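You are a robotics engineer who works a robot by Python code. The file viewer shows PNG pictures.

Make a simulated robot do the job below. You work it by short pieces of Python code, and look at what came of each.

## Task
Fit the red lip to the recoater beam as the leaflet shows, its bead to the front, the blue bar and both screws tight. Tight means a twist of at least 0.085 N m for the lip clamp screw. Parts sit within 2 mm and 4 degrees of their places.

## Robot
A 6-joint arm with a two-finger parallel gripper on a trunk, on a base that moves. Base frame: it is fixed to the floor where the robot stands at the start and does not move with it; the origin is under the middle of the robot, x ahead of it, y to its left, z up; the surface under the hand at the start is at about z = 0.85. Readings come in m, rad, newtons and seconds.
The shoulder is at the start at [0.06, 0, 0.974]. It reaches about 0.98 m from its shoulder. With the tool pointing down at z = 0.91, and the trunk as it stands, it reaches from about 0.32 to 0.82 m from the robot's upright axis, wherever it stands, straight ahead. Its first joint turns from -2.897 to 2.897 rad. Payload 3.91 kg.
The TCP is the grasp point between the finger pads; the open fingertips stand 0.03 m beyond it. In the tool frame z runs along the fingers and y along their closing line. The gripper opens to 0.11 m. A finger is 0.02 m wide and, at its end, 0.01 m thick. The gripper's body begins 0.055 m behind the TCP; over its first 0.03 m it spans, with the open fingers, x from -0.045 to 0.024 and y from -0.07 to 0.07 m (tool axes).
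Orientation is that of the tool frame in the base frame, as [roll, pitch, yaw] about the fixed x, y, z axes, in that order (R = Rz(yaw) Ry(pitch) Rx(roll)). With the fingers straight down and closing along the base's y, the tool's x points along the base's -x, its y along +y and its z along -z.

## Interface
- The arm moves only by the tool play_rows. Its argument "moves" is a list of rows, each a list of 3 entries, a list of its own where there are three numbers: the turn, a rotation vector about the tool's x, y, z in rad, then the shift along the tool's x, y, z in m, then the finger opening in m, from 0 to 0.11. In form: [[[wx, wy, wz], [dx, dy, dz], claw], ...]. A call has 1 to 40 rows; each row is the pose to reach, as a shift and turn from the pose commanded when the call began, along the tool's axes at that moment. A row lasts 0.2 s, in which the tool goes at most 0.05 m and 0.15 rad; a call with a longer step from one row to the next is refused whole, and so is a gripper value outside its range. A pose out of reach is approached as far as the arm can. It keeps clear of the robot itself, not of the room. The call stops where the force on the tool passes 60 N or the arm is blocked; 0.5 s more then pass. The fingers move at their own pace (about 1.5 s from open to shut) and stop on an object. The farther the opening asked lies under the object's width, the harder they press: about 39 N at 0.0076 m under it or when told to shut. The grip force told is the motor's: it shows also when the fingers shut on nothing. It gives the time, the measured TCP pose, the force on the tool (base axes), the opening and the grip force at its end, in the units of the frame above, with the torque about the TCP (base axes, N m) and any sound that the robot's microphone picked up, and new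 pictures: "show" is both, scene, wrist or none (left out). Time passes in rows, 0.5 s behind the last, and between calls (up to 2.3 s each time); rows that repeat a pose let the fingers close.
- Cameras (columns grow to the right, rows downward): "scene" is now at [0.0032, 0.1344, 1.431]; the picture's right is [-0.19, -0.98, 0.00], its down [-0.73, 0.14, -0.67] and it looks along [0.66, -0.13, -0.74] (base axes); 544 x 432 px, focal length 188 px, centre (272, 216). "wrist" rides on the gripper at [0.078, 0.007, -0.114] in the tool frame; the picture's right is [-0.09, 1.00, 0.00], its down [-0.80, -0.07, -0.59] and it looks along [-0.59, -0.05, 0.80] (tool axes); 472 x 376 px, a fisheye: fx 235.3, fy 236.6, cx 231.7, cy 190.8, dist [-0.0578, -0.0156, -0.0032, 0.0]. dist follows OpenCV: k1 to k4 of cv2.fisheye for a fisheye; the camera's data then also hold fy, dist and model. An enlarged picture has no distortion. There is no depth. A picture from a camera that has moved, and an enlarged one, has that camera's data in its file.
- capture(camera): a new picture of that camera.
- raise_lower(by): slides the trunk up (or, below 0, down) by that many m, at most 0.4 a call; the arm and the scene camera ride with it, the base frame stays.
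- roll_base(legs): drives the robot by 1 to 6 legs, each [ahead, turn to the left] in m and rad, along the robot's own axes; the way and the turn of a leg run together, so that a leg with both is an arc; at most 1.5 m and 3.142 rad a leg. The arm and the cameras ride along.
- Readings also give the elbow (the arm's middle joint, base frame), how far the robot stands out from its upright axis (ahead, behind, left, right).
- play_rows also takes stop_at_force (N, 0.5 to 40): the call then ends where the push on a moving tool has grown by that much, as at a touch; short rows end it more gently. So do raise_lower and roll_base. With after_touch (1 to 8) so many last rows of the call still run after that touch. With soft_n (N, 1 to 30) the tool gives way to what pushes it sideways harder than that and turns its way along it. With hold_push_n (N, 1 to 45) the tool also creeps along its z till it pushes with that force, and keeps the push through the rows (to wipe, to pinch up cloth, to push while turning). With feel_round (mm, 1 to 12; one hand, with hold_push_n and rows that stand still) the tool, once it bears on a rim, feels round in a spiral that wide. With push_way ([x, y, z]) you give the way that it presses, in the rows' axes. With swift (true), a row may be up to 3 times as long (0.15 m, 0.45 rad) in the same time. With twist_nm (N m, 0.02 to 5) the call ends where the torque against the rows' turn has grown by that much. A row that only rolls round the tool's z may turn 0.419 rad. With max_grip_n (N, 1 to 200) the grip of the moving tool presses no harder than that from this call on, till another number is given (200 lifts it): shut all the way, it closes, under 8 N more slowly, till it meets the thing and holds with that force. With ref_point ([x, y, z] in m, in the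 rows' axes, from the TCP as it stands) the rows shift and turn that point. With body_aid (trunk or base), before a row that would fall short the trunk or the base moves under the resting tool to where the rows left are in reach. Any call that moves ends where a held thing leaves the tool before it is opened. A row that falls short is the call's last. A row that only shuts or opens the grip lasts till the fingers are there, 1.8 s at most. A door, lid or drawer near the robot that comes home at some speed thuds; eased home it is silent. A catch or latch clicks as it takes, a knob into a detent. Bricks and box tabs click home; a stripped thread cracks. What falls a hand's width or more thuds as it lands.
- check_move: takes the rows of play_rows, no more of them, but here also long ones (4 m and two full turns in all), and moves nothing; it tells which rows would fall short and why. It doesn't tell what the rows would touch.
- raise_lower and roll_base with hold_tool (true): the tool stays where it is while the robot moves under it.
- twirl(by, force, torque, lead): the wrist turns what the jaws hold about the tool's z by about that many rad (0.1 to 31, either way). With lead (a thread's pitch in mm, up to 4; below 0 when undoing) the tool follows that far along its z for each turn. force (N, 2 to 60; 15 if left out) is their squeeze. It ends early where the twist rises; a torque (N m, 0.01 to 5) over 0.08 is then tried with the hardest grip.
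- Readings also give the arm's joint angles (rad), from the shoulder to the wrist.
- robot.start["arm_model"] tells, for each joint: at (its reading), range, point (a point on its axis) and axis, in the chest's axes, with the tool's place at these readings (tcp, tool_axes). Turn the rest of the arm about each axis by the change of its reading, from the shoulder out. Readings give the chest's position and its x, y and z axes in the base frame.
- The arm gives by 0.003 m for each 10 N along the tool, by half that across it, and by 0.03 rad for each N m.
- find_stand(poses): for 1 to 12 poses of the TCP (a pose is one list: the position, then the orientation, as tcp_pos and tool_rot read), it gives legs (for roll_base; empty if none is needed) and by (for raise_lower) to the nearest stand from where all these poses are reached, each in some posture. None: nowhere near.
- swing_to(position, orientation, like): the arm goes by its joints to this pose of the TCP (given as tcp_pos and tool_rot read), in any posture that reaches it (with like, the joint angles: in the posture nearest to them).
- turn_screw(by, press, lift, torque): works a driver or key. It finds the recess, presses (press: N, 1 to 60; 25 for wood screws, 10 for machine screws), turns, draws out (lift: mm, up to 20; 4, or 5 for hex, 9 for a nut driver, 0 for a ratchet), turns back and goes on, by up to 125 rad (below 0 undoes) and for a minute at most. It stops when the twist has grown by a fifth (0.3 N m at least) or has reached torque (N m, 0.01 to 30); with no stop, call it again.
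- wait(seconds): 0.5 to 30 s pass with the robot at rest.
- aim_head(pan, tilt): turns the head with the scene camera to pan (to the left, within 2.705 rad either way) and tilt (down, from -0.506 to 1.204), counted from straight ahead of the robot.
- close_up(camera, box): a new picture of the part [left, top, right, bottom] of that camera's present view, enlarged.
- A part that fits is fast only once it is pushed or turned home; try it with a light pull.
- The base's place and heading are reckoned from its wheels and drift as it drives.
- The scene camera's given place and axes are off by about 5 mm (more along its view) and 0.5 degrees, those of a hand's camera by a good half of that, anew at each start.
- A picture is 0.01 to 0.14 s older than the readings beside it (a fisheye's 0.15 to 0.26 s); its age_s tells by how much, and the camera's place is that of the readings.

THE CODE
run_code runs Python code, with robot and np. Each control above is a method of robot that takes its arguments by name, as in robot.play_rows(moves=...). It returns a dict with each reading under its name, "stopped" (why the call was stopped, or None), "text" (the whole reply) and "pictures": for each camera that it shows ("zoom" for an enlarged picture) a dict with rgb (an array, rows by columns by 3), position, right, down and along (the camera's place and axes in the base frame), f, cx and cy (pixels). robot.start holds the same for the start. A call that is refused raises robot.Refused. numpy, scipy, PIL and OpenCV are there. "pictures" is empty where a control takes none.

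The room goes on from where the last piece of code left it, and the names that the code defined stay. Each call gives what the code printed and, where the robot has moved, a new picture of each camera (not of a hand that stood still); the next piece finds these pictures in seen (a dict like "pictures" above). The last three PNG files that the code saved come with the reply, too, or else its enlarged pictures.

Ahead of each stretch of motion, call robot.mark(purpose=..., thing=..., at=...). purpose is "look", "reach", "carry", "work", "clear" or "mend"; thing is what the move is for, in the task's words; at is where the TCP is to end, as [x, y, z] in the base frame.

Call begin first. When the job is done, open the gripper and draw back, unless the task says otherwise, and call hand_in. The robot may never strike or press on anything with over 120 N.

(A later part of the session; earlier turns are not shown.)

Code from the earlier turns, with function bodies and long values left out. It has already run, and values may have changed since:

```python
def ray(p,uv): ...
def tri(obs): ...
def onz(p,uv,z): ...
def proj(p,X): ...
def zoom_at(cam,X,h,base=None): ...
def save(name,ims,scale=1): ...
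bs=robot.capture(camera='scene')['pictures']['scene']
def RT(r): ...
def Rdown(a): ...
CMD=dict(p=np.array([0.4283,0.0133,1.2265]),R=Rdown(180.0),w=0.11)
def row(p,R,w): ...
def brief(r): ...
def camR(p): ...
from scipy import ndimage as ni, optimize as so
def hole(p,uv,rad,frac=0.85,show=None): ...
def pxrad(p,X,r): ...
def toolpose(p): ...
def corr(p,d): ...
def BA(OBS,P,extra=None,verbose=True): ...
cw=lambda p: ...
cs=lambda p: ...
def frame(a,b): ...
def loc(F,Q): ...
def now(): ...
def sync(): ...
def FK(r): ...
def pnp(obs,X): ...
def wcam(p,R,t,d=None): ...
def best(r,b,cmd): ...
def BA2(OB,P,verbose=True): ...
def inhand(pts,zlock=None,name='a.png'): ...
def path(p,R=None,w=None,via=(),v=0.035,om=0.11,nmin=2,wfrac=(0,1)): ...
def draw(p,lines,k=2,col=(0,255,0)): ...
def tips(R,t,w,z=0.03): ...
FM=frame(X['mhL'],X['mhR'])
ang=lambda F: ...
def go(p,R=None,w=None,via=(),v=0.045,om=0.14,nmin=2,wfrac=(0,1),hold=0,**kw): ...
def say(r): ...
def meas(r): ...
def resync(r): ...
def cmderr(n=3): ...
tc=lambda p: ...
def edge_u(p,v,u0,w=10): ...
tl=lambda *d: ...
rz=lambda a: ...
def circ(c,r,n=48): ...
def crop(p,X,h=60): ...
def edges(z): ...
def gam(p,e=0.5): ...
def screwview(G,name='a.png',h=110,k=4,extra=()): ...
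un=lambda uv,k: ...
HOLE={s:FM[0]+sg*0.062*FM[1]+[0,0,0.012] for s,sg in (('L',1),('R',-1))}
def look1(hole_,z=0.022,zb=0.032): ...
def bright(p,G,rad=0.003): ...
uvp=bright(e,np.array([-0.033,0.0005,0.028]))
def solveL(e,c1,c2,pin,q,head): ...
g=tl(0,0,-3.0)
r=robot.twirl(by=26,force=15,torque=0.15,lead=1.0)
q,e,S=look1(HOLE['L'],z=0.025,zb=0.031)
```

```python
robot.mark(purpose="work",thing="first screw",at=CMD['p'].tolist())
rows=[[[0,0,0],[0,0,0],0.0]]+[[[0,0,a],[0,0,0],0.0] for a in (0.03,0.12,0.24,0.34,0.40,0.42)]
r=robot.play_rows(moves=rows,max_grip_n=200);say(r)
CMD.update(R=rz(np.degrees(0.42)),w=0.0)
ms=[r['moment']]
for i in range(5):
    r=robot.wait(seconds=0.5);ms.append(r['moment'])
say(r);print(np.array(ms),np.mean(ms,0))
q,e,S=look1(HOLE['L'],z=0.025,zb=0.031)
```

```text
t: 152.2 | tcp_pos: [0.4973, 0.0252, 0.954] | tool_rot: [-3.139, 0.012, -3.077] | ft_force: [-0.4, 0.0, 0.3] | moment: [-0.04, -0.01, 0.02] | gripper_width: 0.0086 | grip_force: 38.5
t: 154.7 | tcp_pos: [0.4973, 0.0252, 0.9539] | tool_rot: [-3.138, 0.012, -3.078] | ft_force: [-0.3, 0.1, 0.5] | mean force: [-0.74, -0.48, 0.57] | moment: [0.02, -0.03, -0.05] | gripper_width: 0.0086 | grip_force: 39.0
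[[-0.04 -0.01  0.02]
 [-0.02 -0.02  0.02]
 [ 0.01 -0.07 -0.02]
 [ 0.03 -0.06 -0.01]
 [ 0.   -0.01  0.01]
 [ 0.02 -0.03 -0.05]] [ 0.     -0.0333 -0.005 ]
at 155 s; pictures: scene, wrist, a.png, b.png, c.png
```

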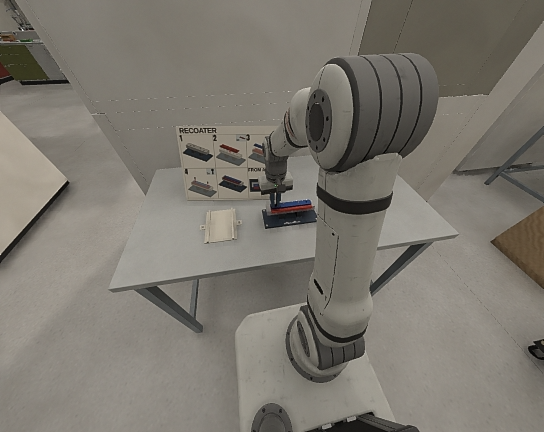

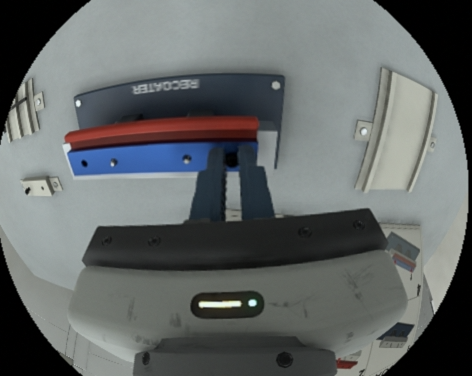

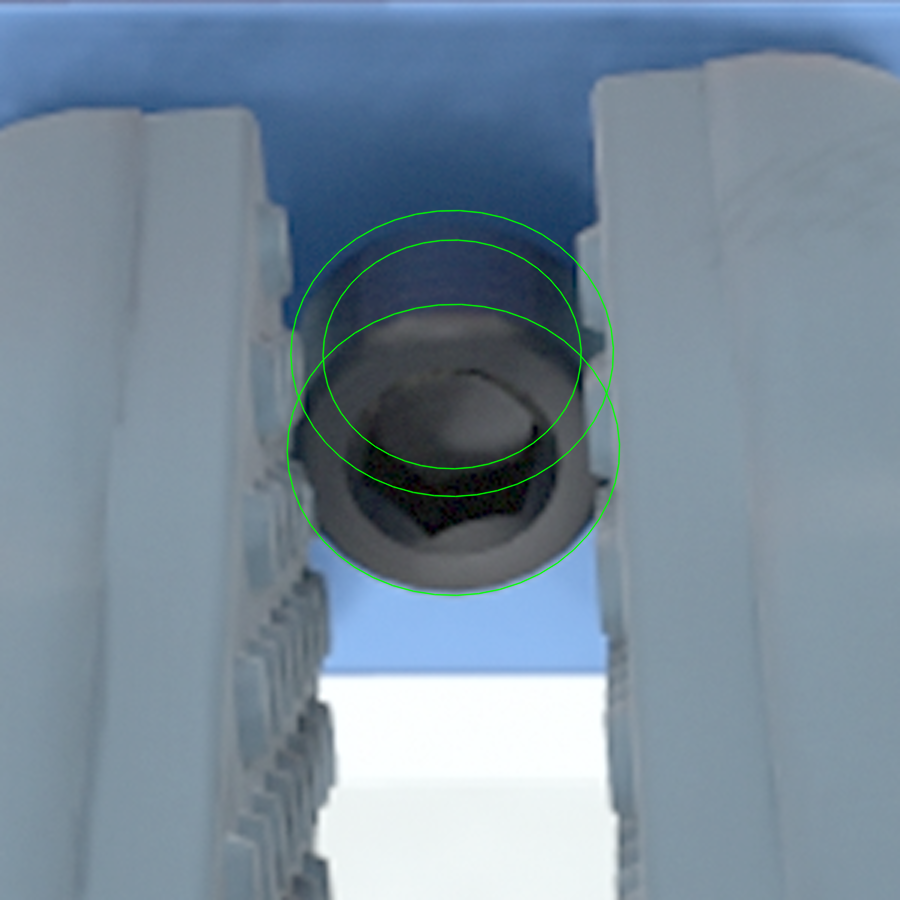

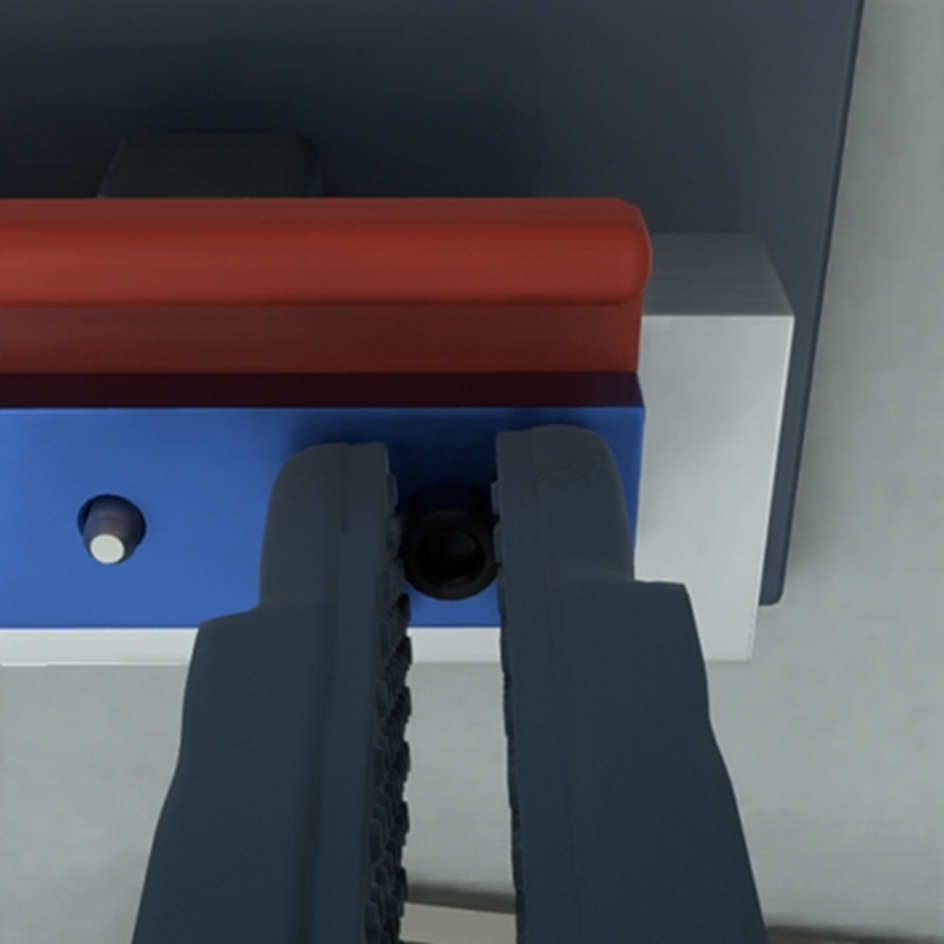

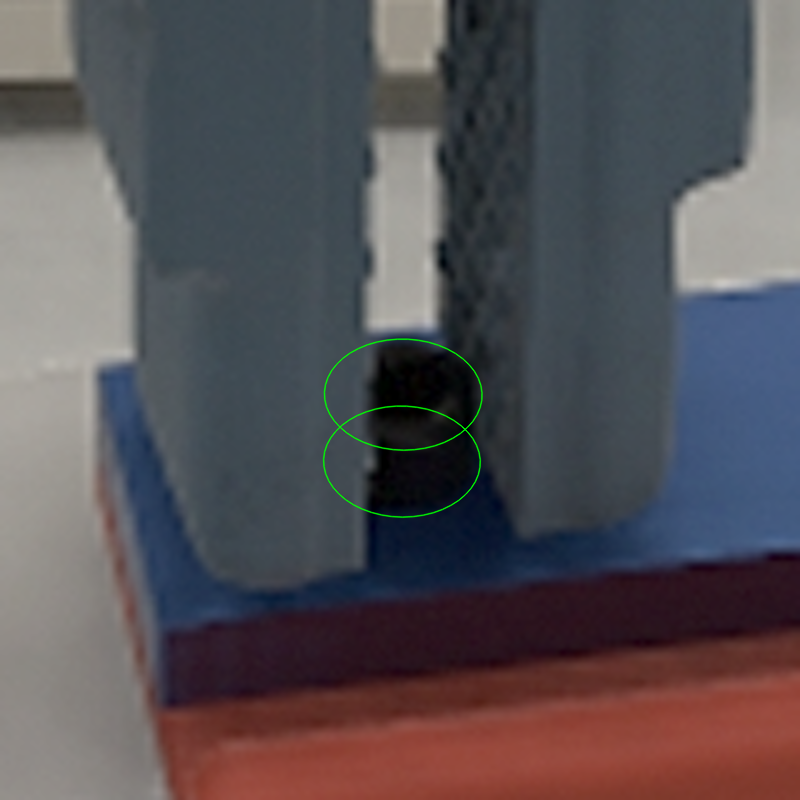

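```python
rows=[[[0,0,a],[0,0,0],0.0] for a in np.arange(1,8)*0.1]
r=robot.play_rows(moves=rows,twist_nm=0.11);say(r)
resync(r)
q,e,S=look1(HOLE['L'],z=0.025,zb=0.031)
```

```text
t: 156.1 | tcp_pos: [0.4977, 0.025, 0.9539] | tool_rot: [3.136, 0.01, 2.903] | ft_force: [0.1, 1.4, 0.6] | moment: [0.0, -0.02, -0.06] | gripper_width: 0.0082 | grip_force: 39.2 | stopped in row 4: the torque grew by the amount asked; the commanded pose is now the measured one
at 156 s; pictures: scene, wrist, a.png, b.png, c.png
```

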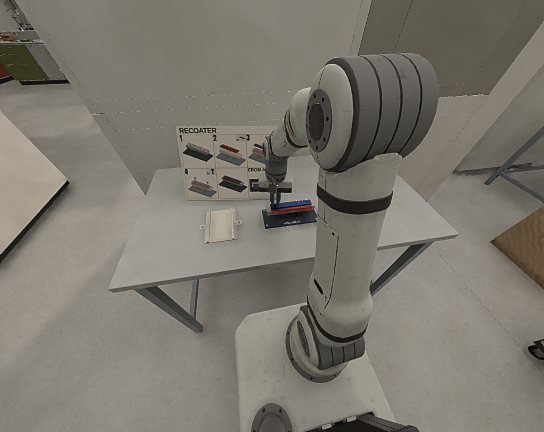

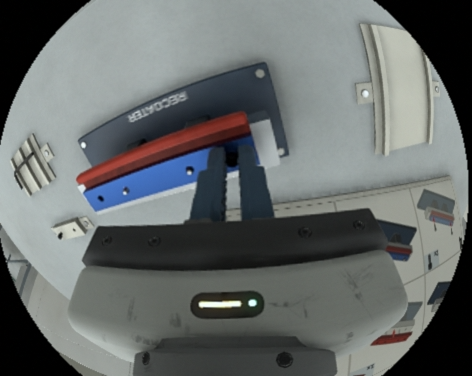

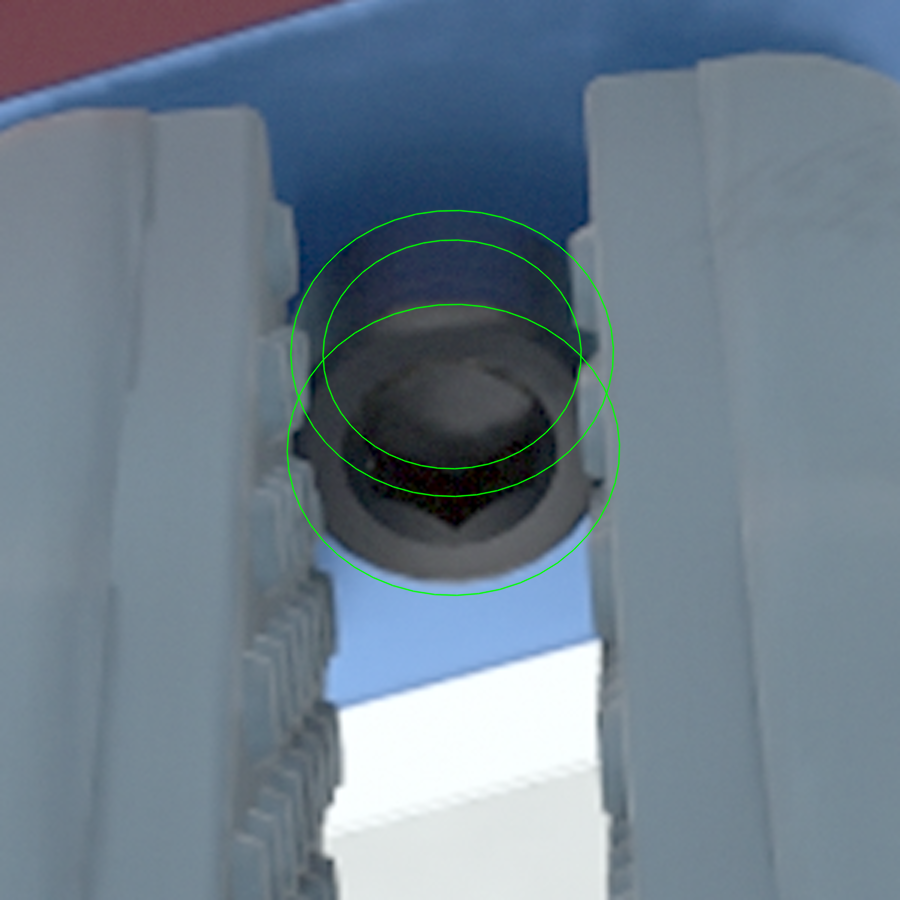

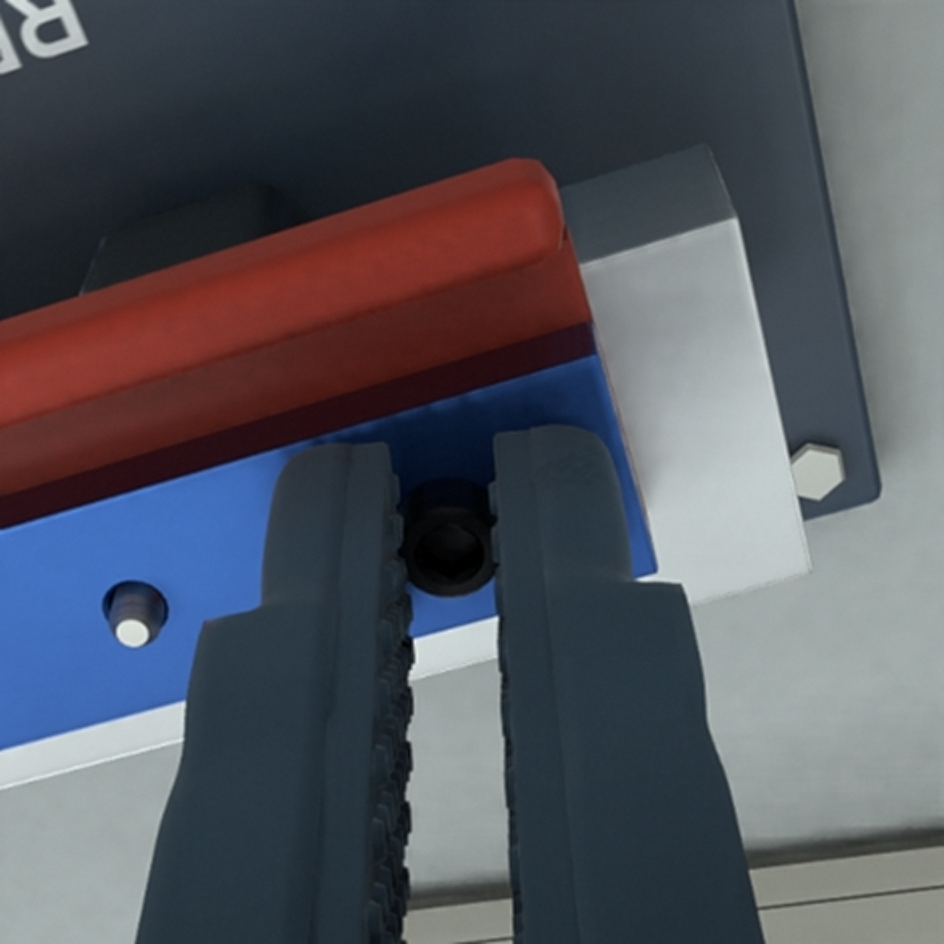

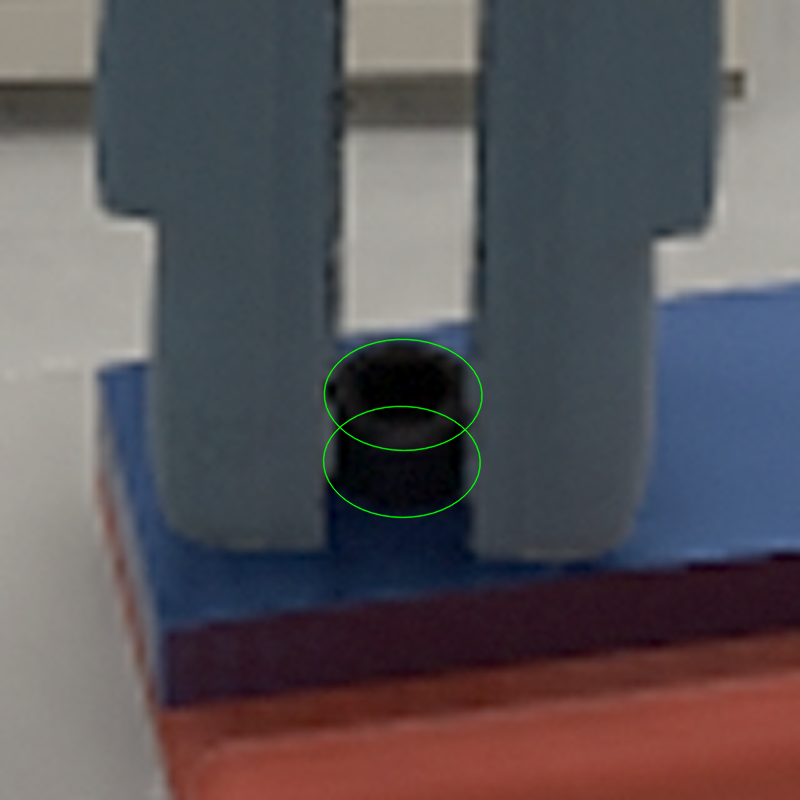

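```python
def dirn(q,a,b,z,k=3):
    d=onz(q,un(b,k),z)-onz(q,un(a,k),z);return np.degrees(np.arctan2(d[1],d[0]))
for n,ed,vs in (('A',((203,603),(757,813)),[((395,513),(487,523),0)]),('B',((322,671),(604,672)),[((432,535),(518,513),0),((365,478),(432,535),0),((365,478),(518,513),30)]),('C',((341,708),(600,640)),[((376,490),(455,527),0),((455,527),(528,484),0),((376,490),(528,484),30)])):
    b_=dirn(q,*ed,0.031);print(n,b_,[round((dirn(q,a,b,0.0255)+o-b_)%60,1) for a,b,o in vs])
qC=q
qq=dict(q);qq['rgb']=np.clip((q['rgb'].astype(float)-10)*2.5,0,255).astype(np.uint8);save('a.png',[draw(qq,[],3)])
```

```text
A 119.32549545052585 [np.float64(43.1)]
B 95.51186274996314 [np.float64(43.3), np.float64(44.2), np.float64(44.5)]
C 78.08248432977666 [np.float64(45.5), np.float64(42.9), np.float64(44.6)]
at 156 s; pictures: a.png
```

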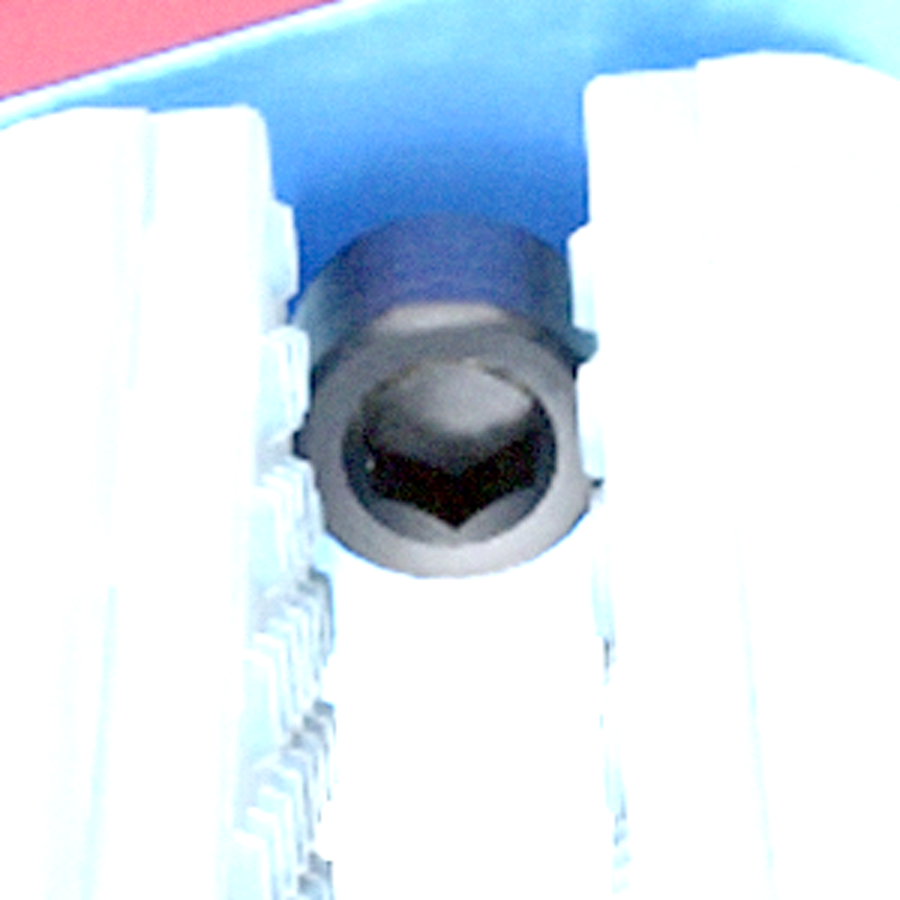

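```python
robot.mark(purpose="clear",thing="first screw",at=CMD['p'].tolist())
rows=[[[0,0,a],[0,0,0],w] for a,w in ((0.06,0),(0.14,0),(0.22,0.022),(0.29,0.022),(0.33,0.022))]
r=robot.play_rows(moves=rows);say(r);CMD.update(R=rz(np.degrees(0.33)),w=0.022)
q,e,S=look1(HOLE['L'],z=0.025,zb=0.031);qD=q
R2=Rdown(153)
g=np.array([0.5586,-0.3117,0.8937])
if r['gripper_width']>0.018:
    via=[CMD['p']+[0,0,0.06],CMD['p']+[0.005,-0.02,0.05],g+[0,0.01,0.11],g+[0,0,0.06]]
    robot.mark(purpose="reach",thing="second screw",at=g.tolist())
    r=go(g,R2,via=via,hold=1);cmderr(1)
    p,q=screwview([0,0,0.0227],name='b.png')
    save('c.png',[zoom_at('scene',g-[0,0,0.02],18,bs),zoom_at('scene',FM[0]+[0,0,0.01],18,bs)],1.5)
```

```text
t: 157.6 | tcp_pos: [0.4979, 0.0253, 0.9539] | tool_rot: [3.133, 0.01, 2.571] | ft_force: [-0.5, 0.2, 1.2] | moment: [0.03, 0.04, -0.05] | gripper_width: 0.0222 | grip_force: 0.0
t: 161.6 | tcp_pos: [0.5598, -0.31, 0.8938] | tool_rot: [-3.14, 0.003, 2.67] | ft_force: [-0.6, 0.8, 0.0] | moment: [-0.01, -0.02, 0.01] | gripper_width: 0.0222 | grip_force: 0.0
reading - command, mm [[0.3, 0.7, -0.2]]
at 162 s; pictures: scene, wrist, a.png, b.png, c.png
```

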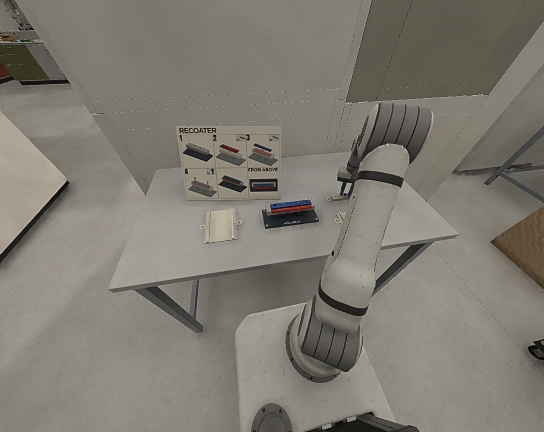

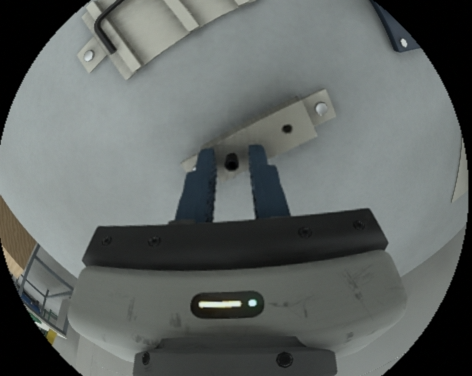

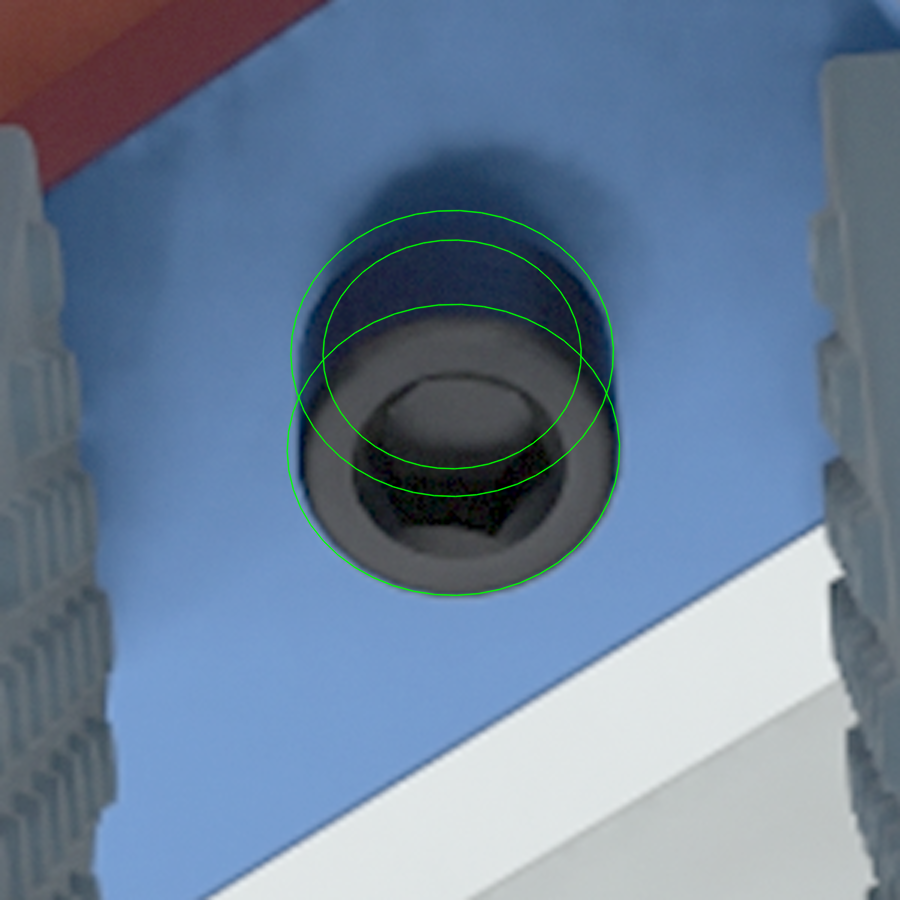

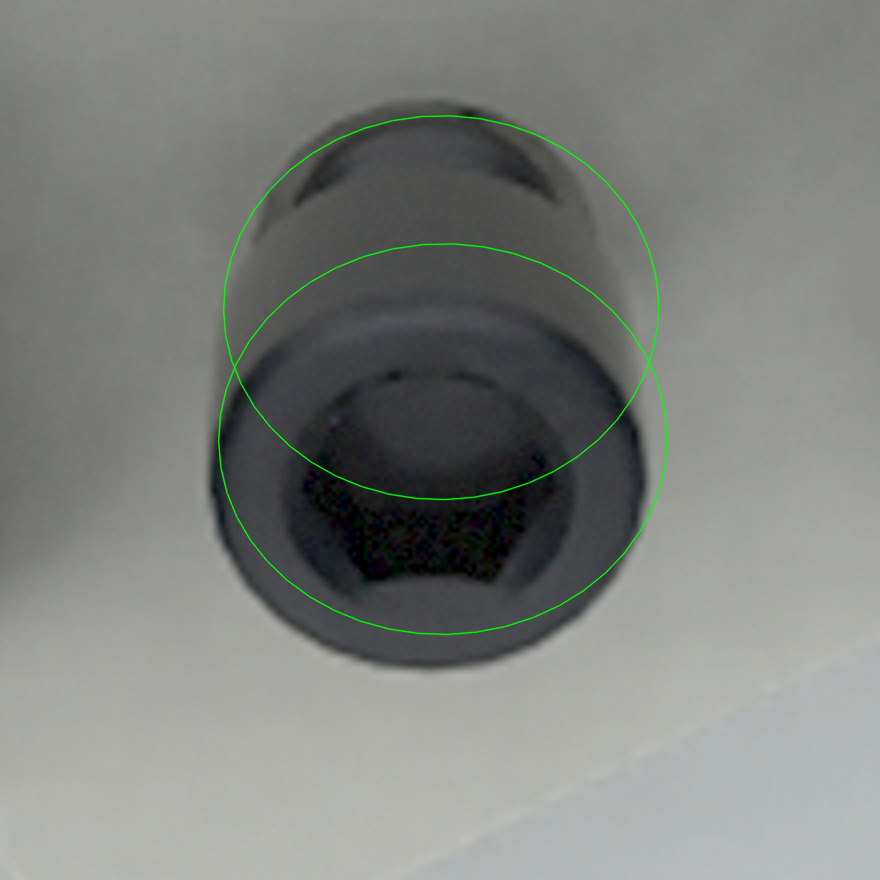

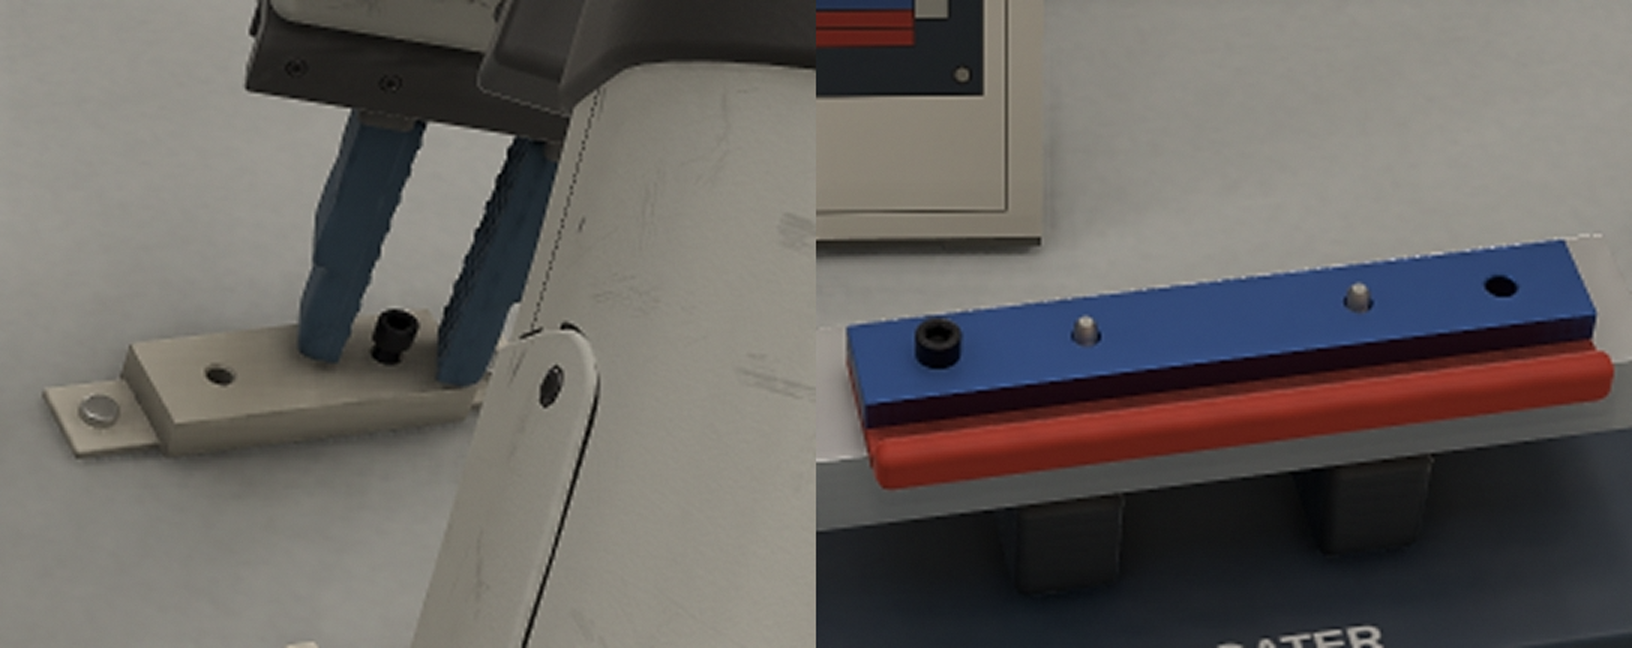

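```python
b_=dirn(qD,(205,897),(822,523),0.031);print('hex',(dirn(qD,(402,524),(495,536),0.0255)-b_)%60)
S=cs(zoom_at('scene',FM[0]+[0,0,0.01],18,bs));G=HOLE['R'];uv,E=hole(S,proj(S,G),pxrad(S,G,0.0046));print('scene bar hole R',loc(FM,onz(S,uv,G[2]))*1000)
g=tl(-0.8,-0.3,0)
robot.mark(purpose="reach",thing="second screw",at=g.tolist())
r=go(g,w=0.0,nmin=2,hold=3)
p,q=screwview([0,0,0.022],name='a.png')
if 0.008<r['gripper_width']<0.0105 and r['grip_force']>30:
    g=HOLE['R']+[0,0,0.0495]
    via=[CMD['p']+[0,0,0.05],CMD['p']+[0,0,0.09],CMD['p']+[0,0,0.12],CMD['p']+[-0.01,0.03,0.13],g+[0,-0.01,0.04],g+[0,0,0.04]]
    robot.mark(purpose="carry",thing="second screw",at=g.tolist())
    r=go(g,R2,via=via,v=0.04,hold=1);cmderr(1)
    b=tc(robot.capture(camera='wrist')['pictures']['wrist'])
    p=tc(zoom_at('wrist',[0,0,0.035],28,b));q=gam(crop(p,[0,0,0.035],150))
    save('a.png',[draw(q,[circ([0,0,0.0215],0.005),circ([0,0,0.0435],0.003),circ([0,0,0.0495],0.004)],3)])
    e=tc(robot.close_up(camera='wrist',box=[190,60,390,200])['pictures']['zoom']);save('b.png',[draw(e,[],2)])
    S8=cs(zoom_at('scene',HOLE['R']+[0,0,0.01],18,bs));Sq=gam(crop(S8,HOLE['R']+[0,0,0.01],80),0.7)
    save('c.png',[draw(Sq,[circ(HOLE['R'],0.004),[HOLE['R'],HOLE['R']+[0,0,0.028]]],5)])
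```

```text
hex 44.28710002672105
scene bar hole R [-62.2006  -0.0684 922.3216]
t: 163.2 | tcp_pos: [0.559, -0.3126, 0.8933] | tool_rot: [-3.14, 0.003, 2.67] | ft_force: [0.4, 0.2, -0.3] | mean force: [0.0, 0.05, 0.12] | moment: [0.02, 0.0, -0.01] | gripper_width: 0.0086 | grip_force: 38.8
t: 166.7 | tcp_pos: [0.4945, -0.1006, 0.9734] | tool_rot: [-3.14, 0.001, 2.67] | ft_force: [0.6, 0.4, -1.0] | moment: [0.0, 0.01, 0.0] | gripper_width: 0.0086 | grip_force: 38.6
reading - command, mm [[0.1, -0.3, 1.1]]
at 167 s; pictures: scene, wrist, a.png, b.png, c.png
```

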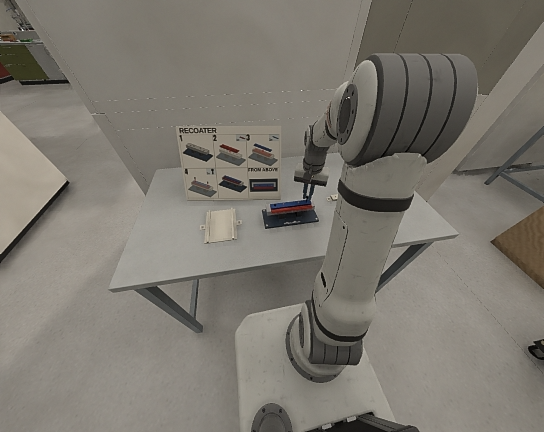

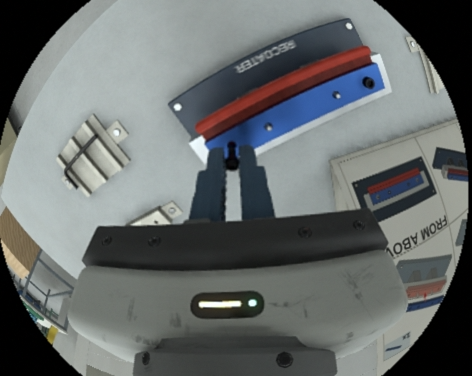

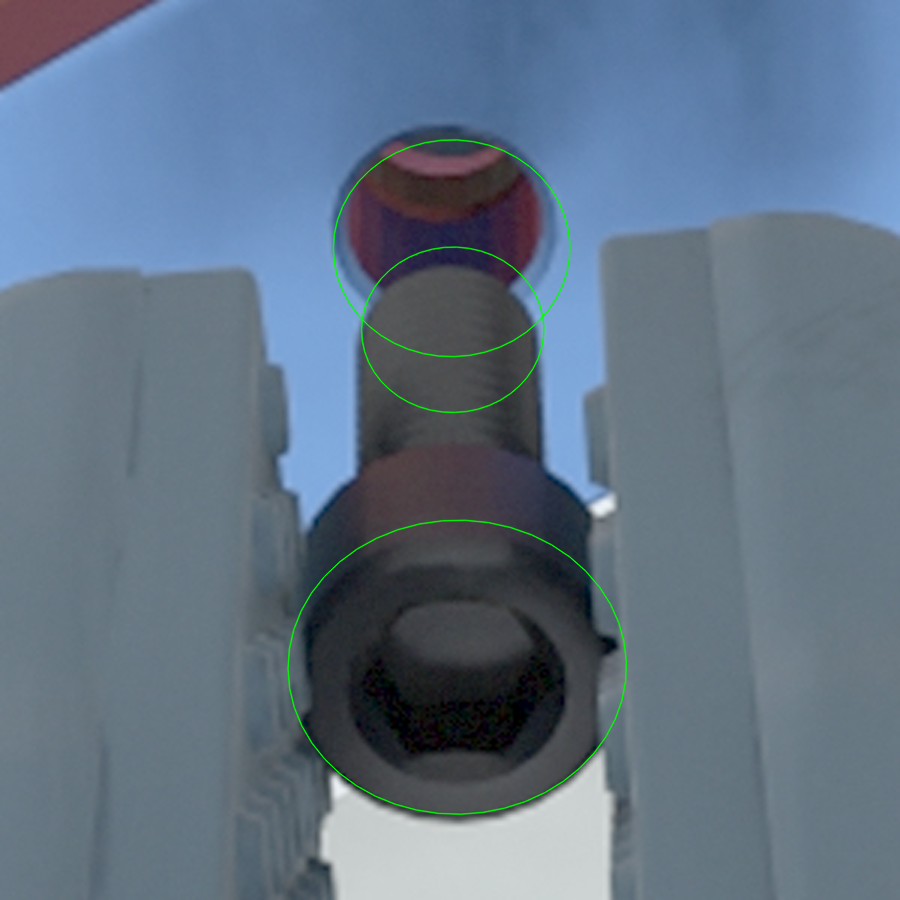

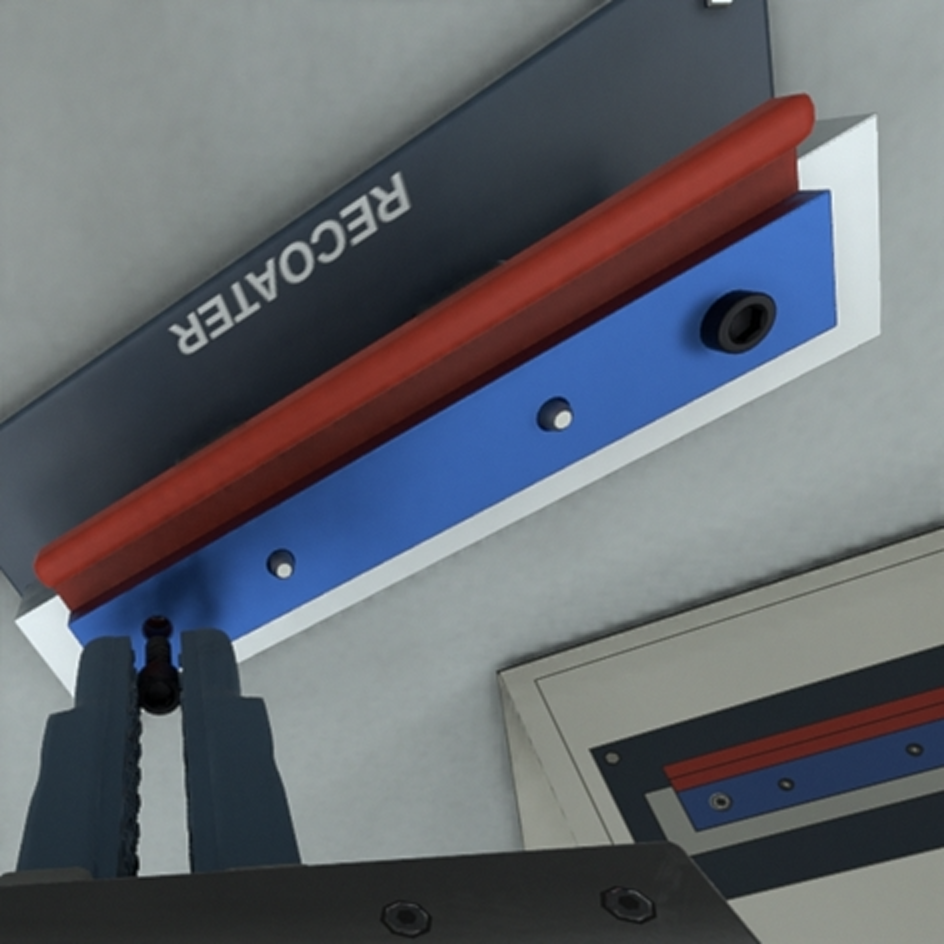

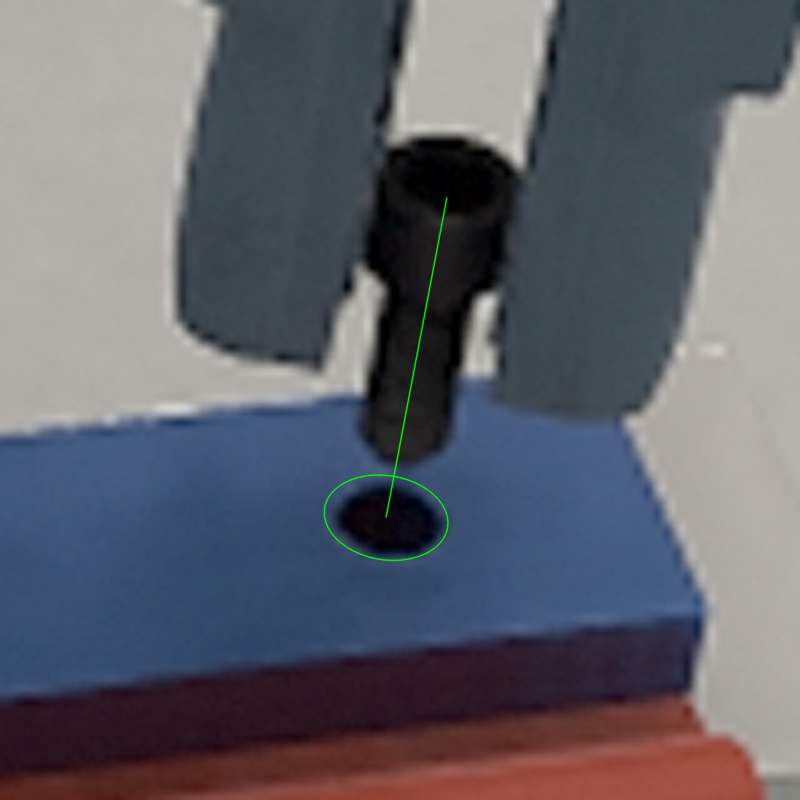

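```python
b=tc(robot.capture(camera='wrist')['pictures']['wrist'])
G1=onz(e,un((284,571),2),0.0455);G2=onz(e,un((561,419),2),0.0455)
obs=[]
for G in (G1,G2):
    p=tc(zoom_at('wrist',G,25,b));obs.append((p,bright(p,G)))
for z in (0.049,0.0495,0.050,0.0505,0.051):
    a,c=[onz(p,uv,z-0.004) for p,uv in obs];hh=onz(q,un((445,228),3),z)
    print(z,np.linalg.norm(a-c)*1000,np.linalg.norm((hh-c)[:2])*1000,(a+(a-c)*32/60)*1000,hh*1000)
for z in (0.021,0.0215,0.022):print(onz(q,un((457,688),3),z)*1000)
```

```text
0.049 59.31686923396219 91.02758808310952 [ 0.787   0.0828 45.    ] [ 1.0356 -0.1184 49.    ]
0.0495 59.5032783588257 91.3106559982415 [ 0.5412  0.0641 45.5   ] [ 0.7966 -0.1372 49.5   ]
0.05 59.68968748368922 91.5937242111143 [ 0.2954  0.0455 46.    ] [ 0.5576 -0.1559 50.    ]
0.0505 59.87609660855275 91.87679271897603 [ 0.0496  0.0269 46.5   ] [ 0.3186 -0.1747 50.5   ]
0.051 60.06250573341627 92.15986151910847 [-0.1962  0.0083 47.    ] [ 0.0796 -0.1935 51.    ]
[-0.3356 -0.0248 21.    ]
[-0.6292 -0.0472 21.5   ]
[-0.9228 -0.0695 22.    ]
at 167 s; pictures: 314_zoom.png, 315_zoom.png
```

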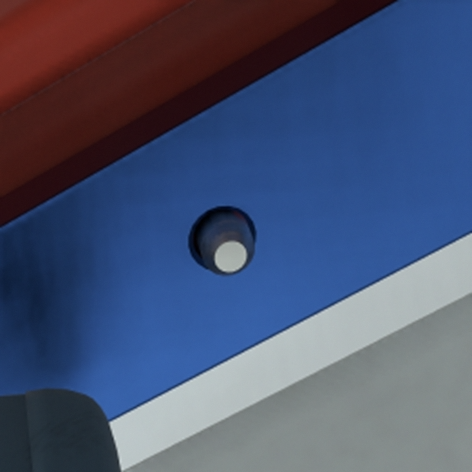

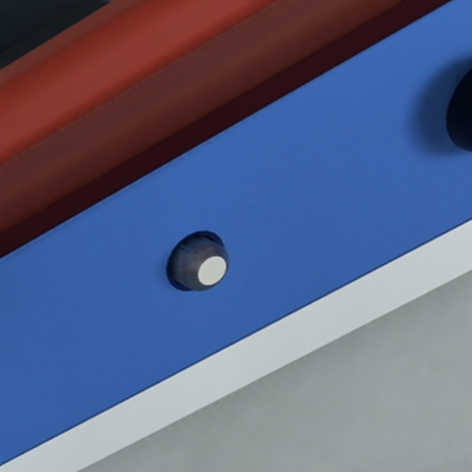

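```python
g=tl(0.4,-0.05,19.8)
robot.mark(purpose="carry",thing="second screw",at=g.tolist())
r=go(g,via=[tl(0.4,0,2)],v=0.004,hold=1,stop_at_force=5);cmderr(1)
def pinsolve(hole_sign=-1):
    """hole centre on the bar top in the tool frame, from the two pins"""
    b=tc(robot.capture(camera='wrist')['pictures']['wrist']);obs=[]
    for s in (hole_sign,-hole_sign):
        G=CMD['R'].T@(FM[0]+s*0.03*FM[1]+[0,0,0.016]-CMD['p']);p=tc(zoom_at('wrist',G,25,b));obs.append((p,bright(p,G)))
    z=so.brentq(lambda z:np.linalg.norm(onz(*obs[0],z)-onz(*obs[1],z))-0.05997,0.0,0.08);a,c=[onz(*o,z) for o in obs]
    H=a+(a-c)*32/60+[0,0,0.004];print('hole in tool mm',H*1000);return H
H=pinsolve()
q,e,S=look1(HOLE['R'],z=0.0215)
```

```text
t: 169.1 | tcp_pos: [0.4946, -0.1005, 0.9554] | tool_rot: [3.141, 0.003, 2.67] | ft_force: [-0.1, -0.3, 0.7] | moment: [0.01, -0.06, 0.01] | gripper_width: 0.0086 | grip_force: 38.4 | stopped in row 10: the force on the tool changed by as much as was asked; the commanded pose now lies on the row's line, as far along as the tool got
reading - command, mm [[-0.2, -0.3, 0.5]]
hole in tool mm [-0.4616 -0.0522 31.1017]
at 169 s; pictures: scene, wrist, a.png, b.png, c.png
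```

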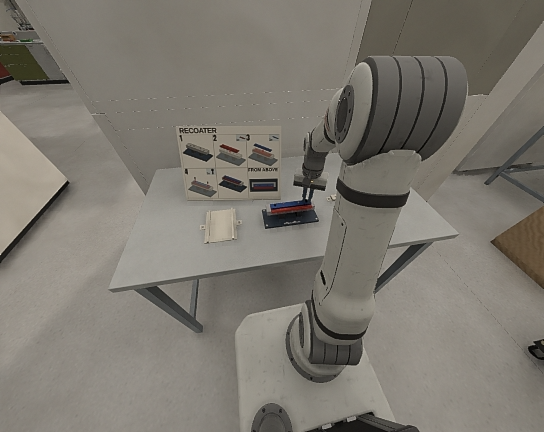

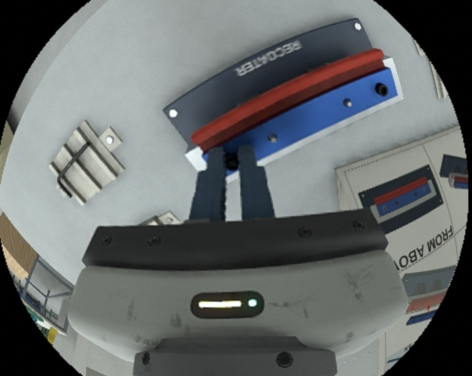

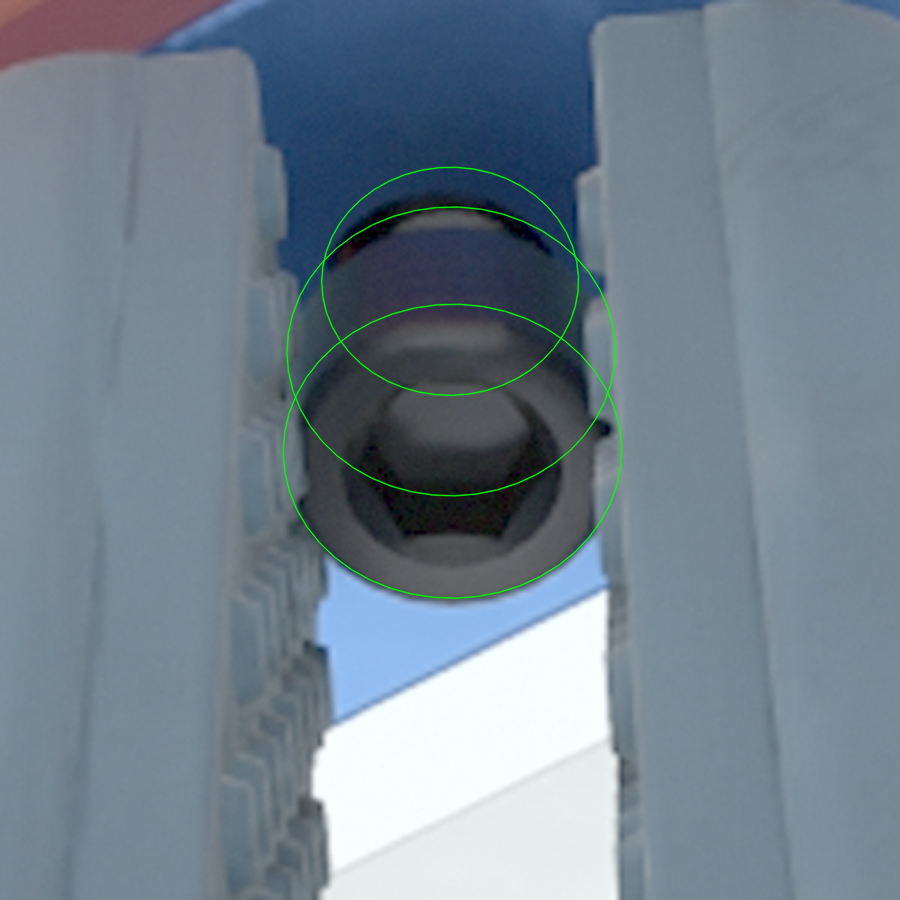

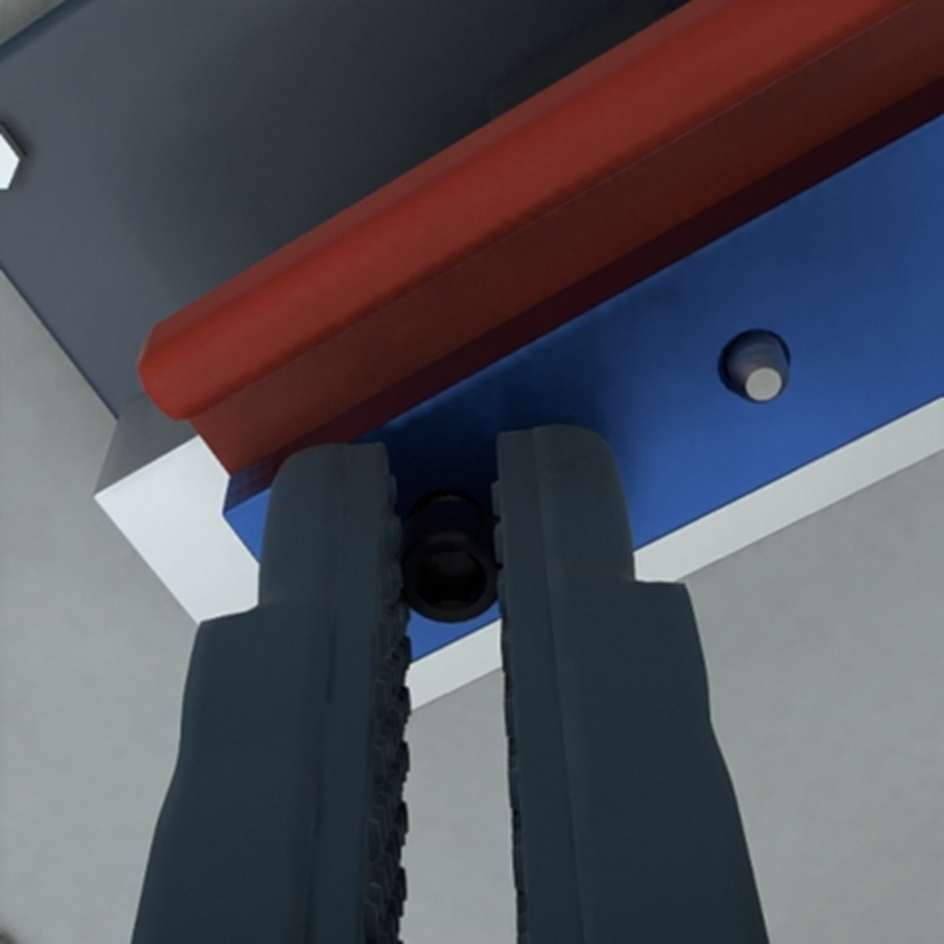

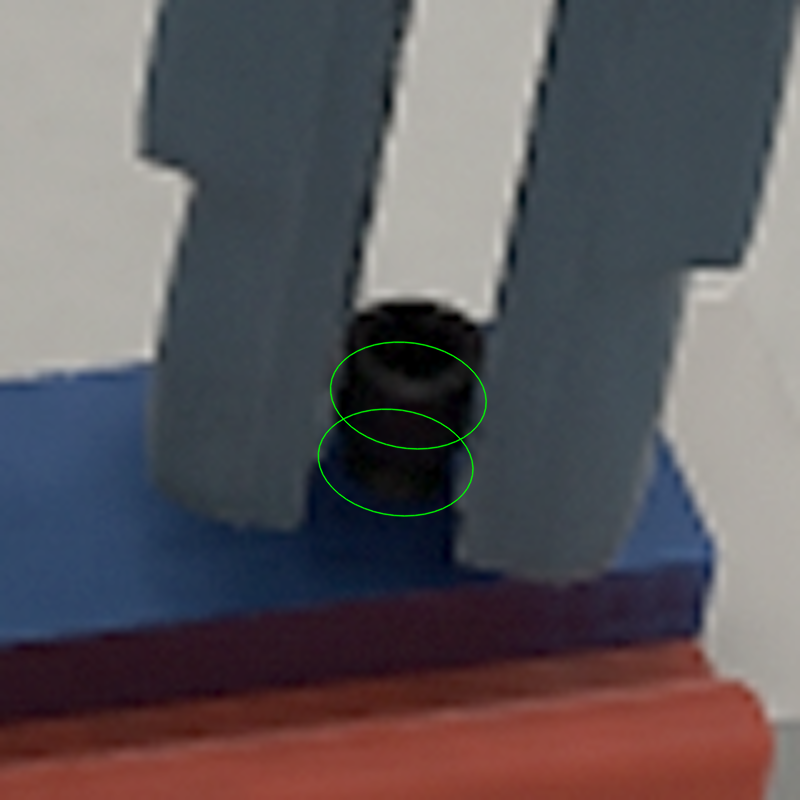

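```python
Hh0=(H.copy(),q,un((453,473),3))
robot.mark(purpose="work",thing="second screw",at=(CMD['p']-[0,0,0.001]).tolist())
r=robot.twirl(by=4.0,force=15,lead=1.0);say(r)
resync(r);CMD['w']=r['gripper_width'];print(CMD['p'])
if r['stopped'] is None:
    r=go(tl(0,0,-3.0),nmin=2,hold=1);cmderr(1)
H=pinsolve()
q,e,S=look1(HOLE['R'],z=0.0245,zb=0.034)
```

```text
t: 179.2 | tcp_pos: [0.4949, -0.1002, 0.9551] | tool_rot: [-3.137, -0.002, 1.828] | ft_force: [0.0, -0.3, 0.5] | mean force: [-0.24, 0.05, 0.06] | moment: [0.01, 0.0, -0.02] | gripper_width: 0.017 | grip_force: 0.4 | fingers rolled: 3.997 | strokes: 3
[ 0.4941 -0.0998  0.9538]
t: 179.9 | tcp_pos: [0.494, -0.0995, 0.9576] | tool_rot: [-3.137, -0.002, 1.828] | ft_force: [0.3, 0.7, -0.2] | moment: [-0.02, 0.0, 0.0] | gripper_width: 0.017 | grip_force: 0.0
reading - command, mm [[-0.2, 0.2, 0.1]]
hole in tool mm [-0.6828 -0.3082 32.5984]
at 180 s; pictures: scene, wrist, a.png, b.png, c.png
```

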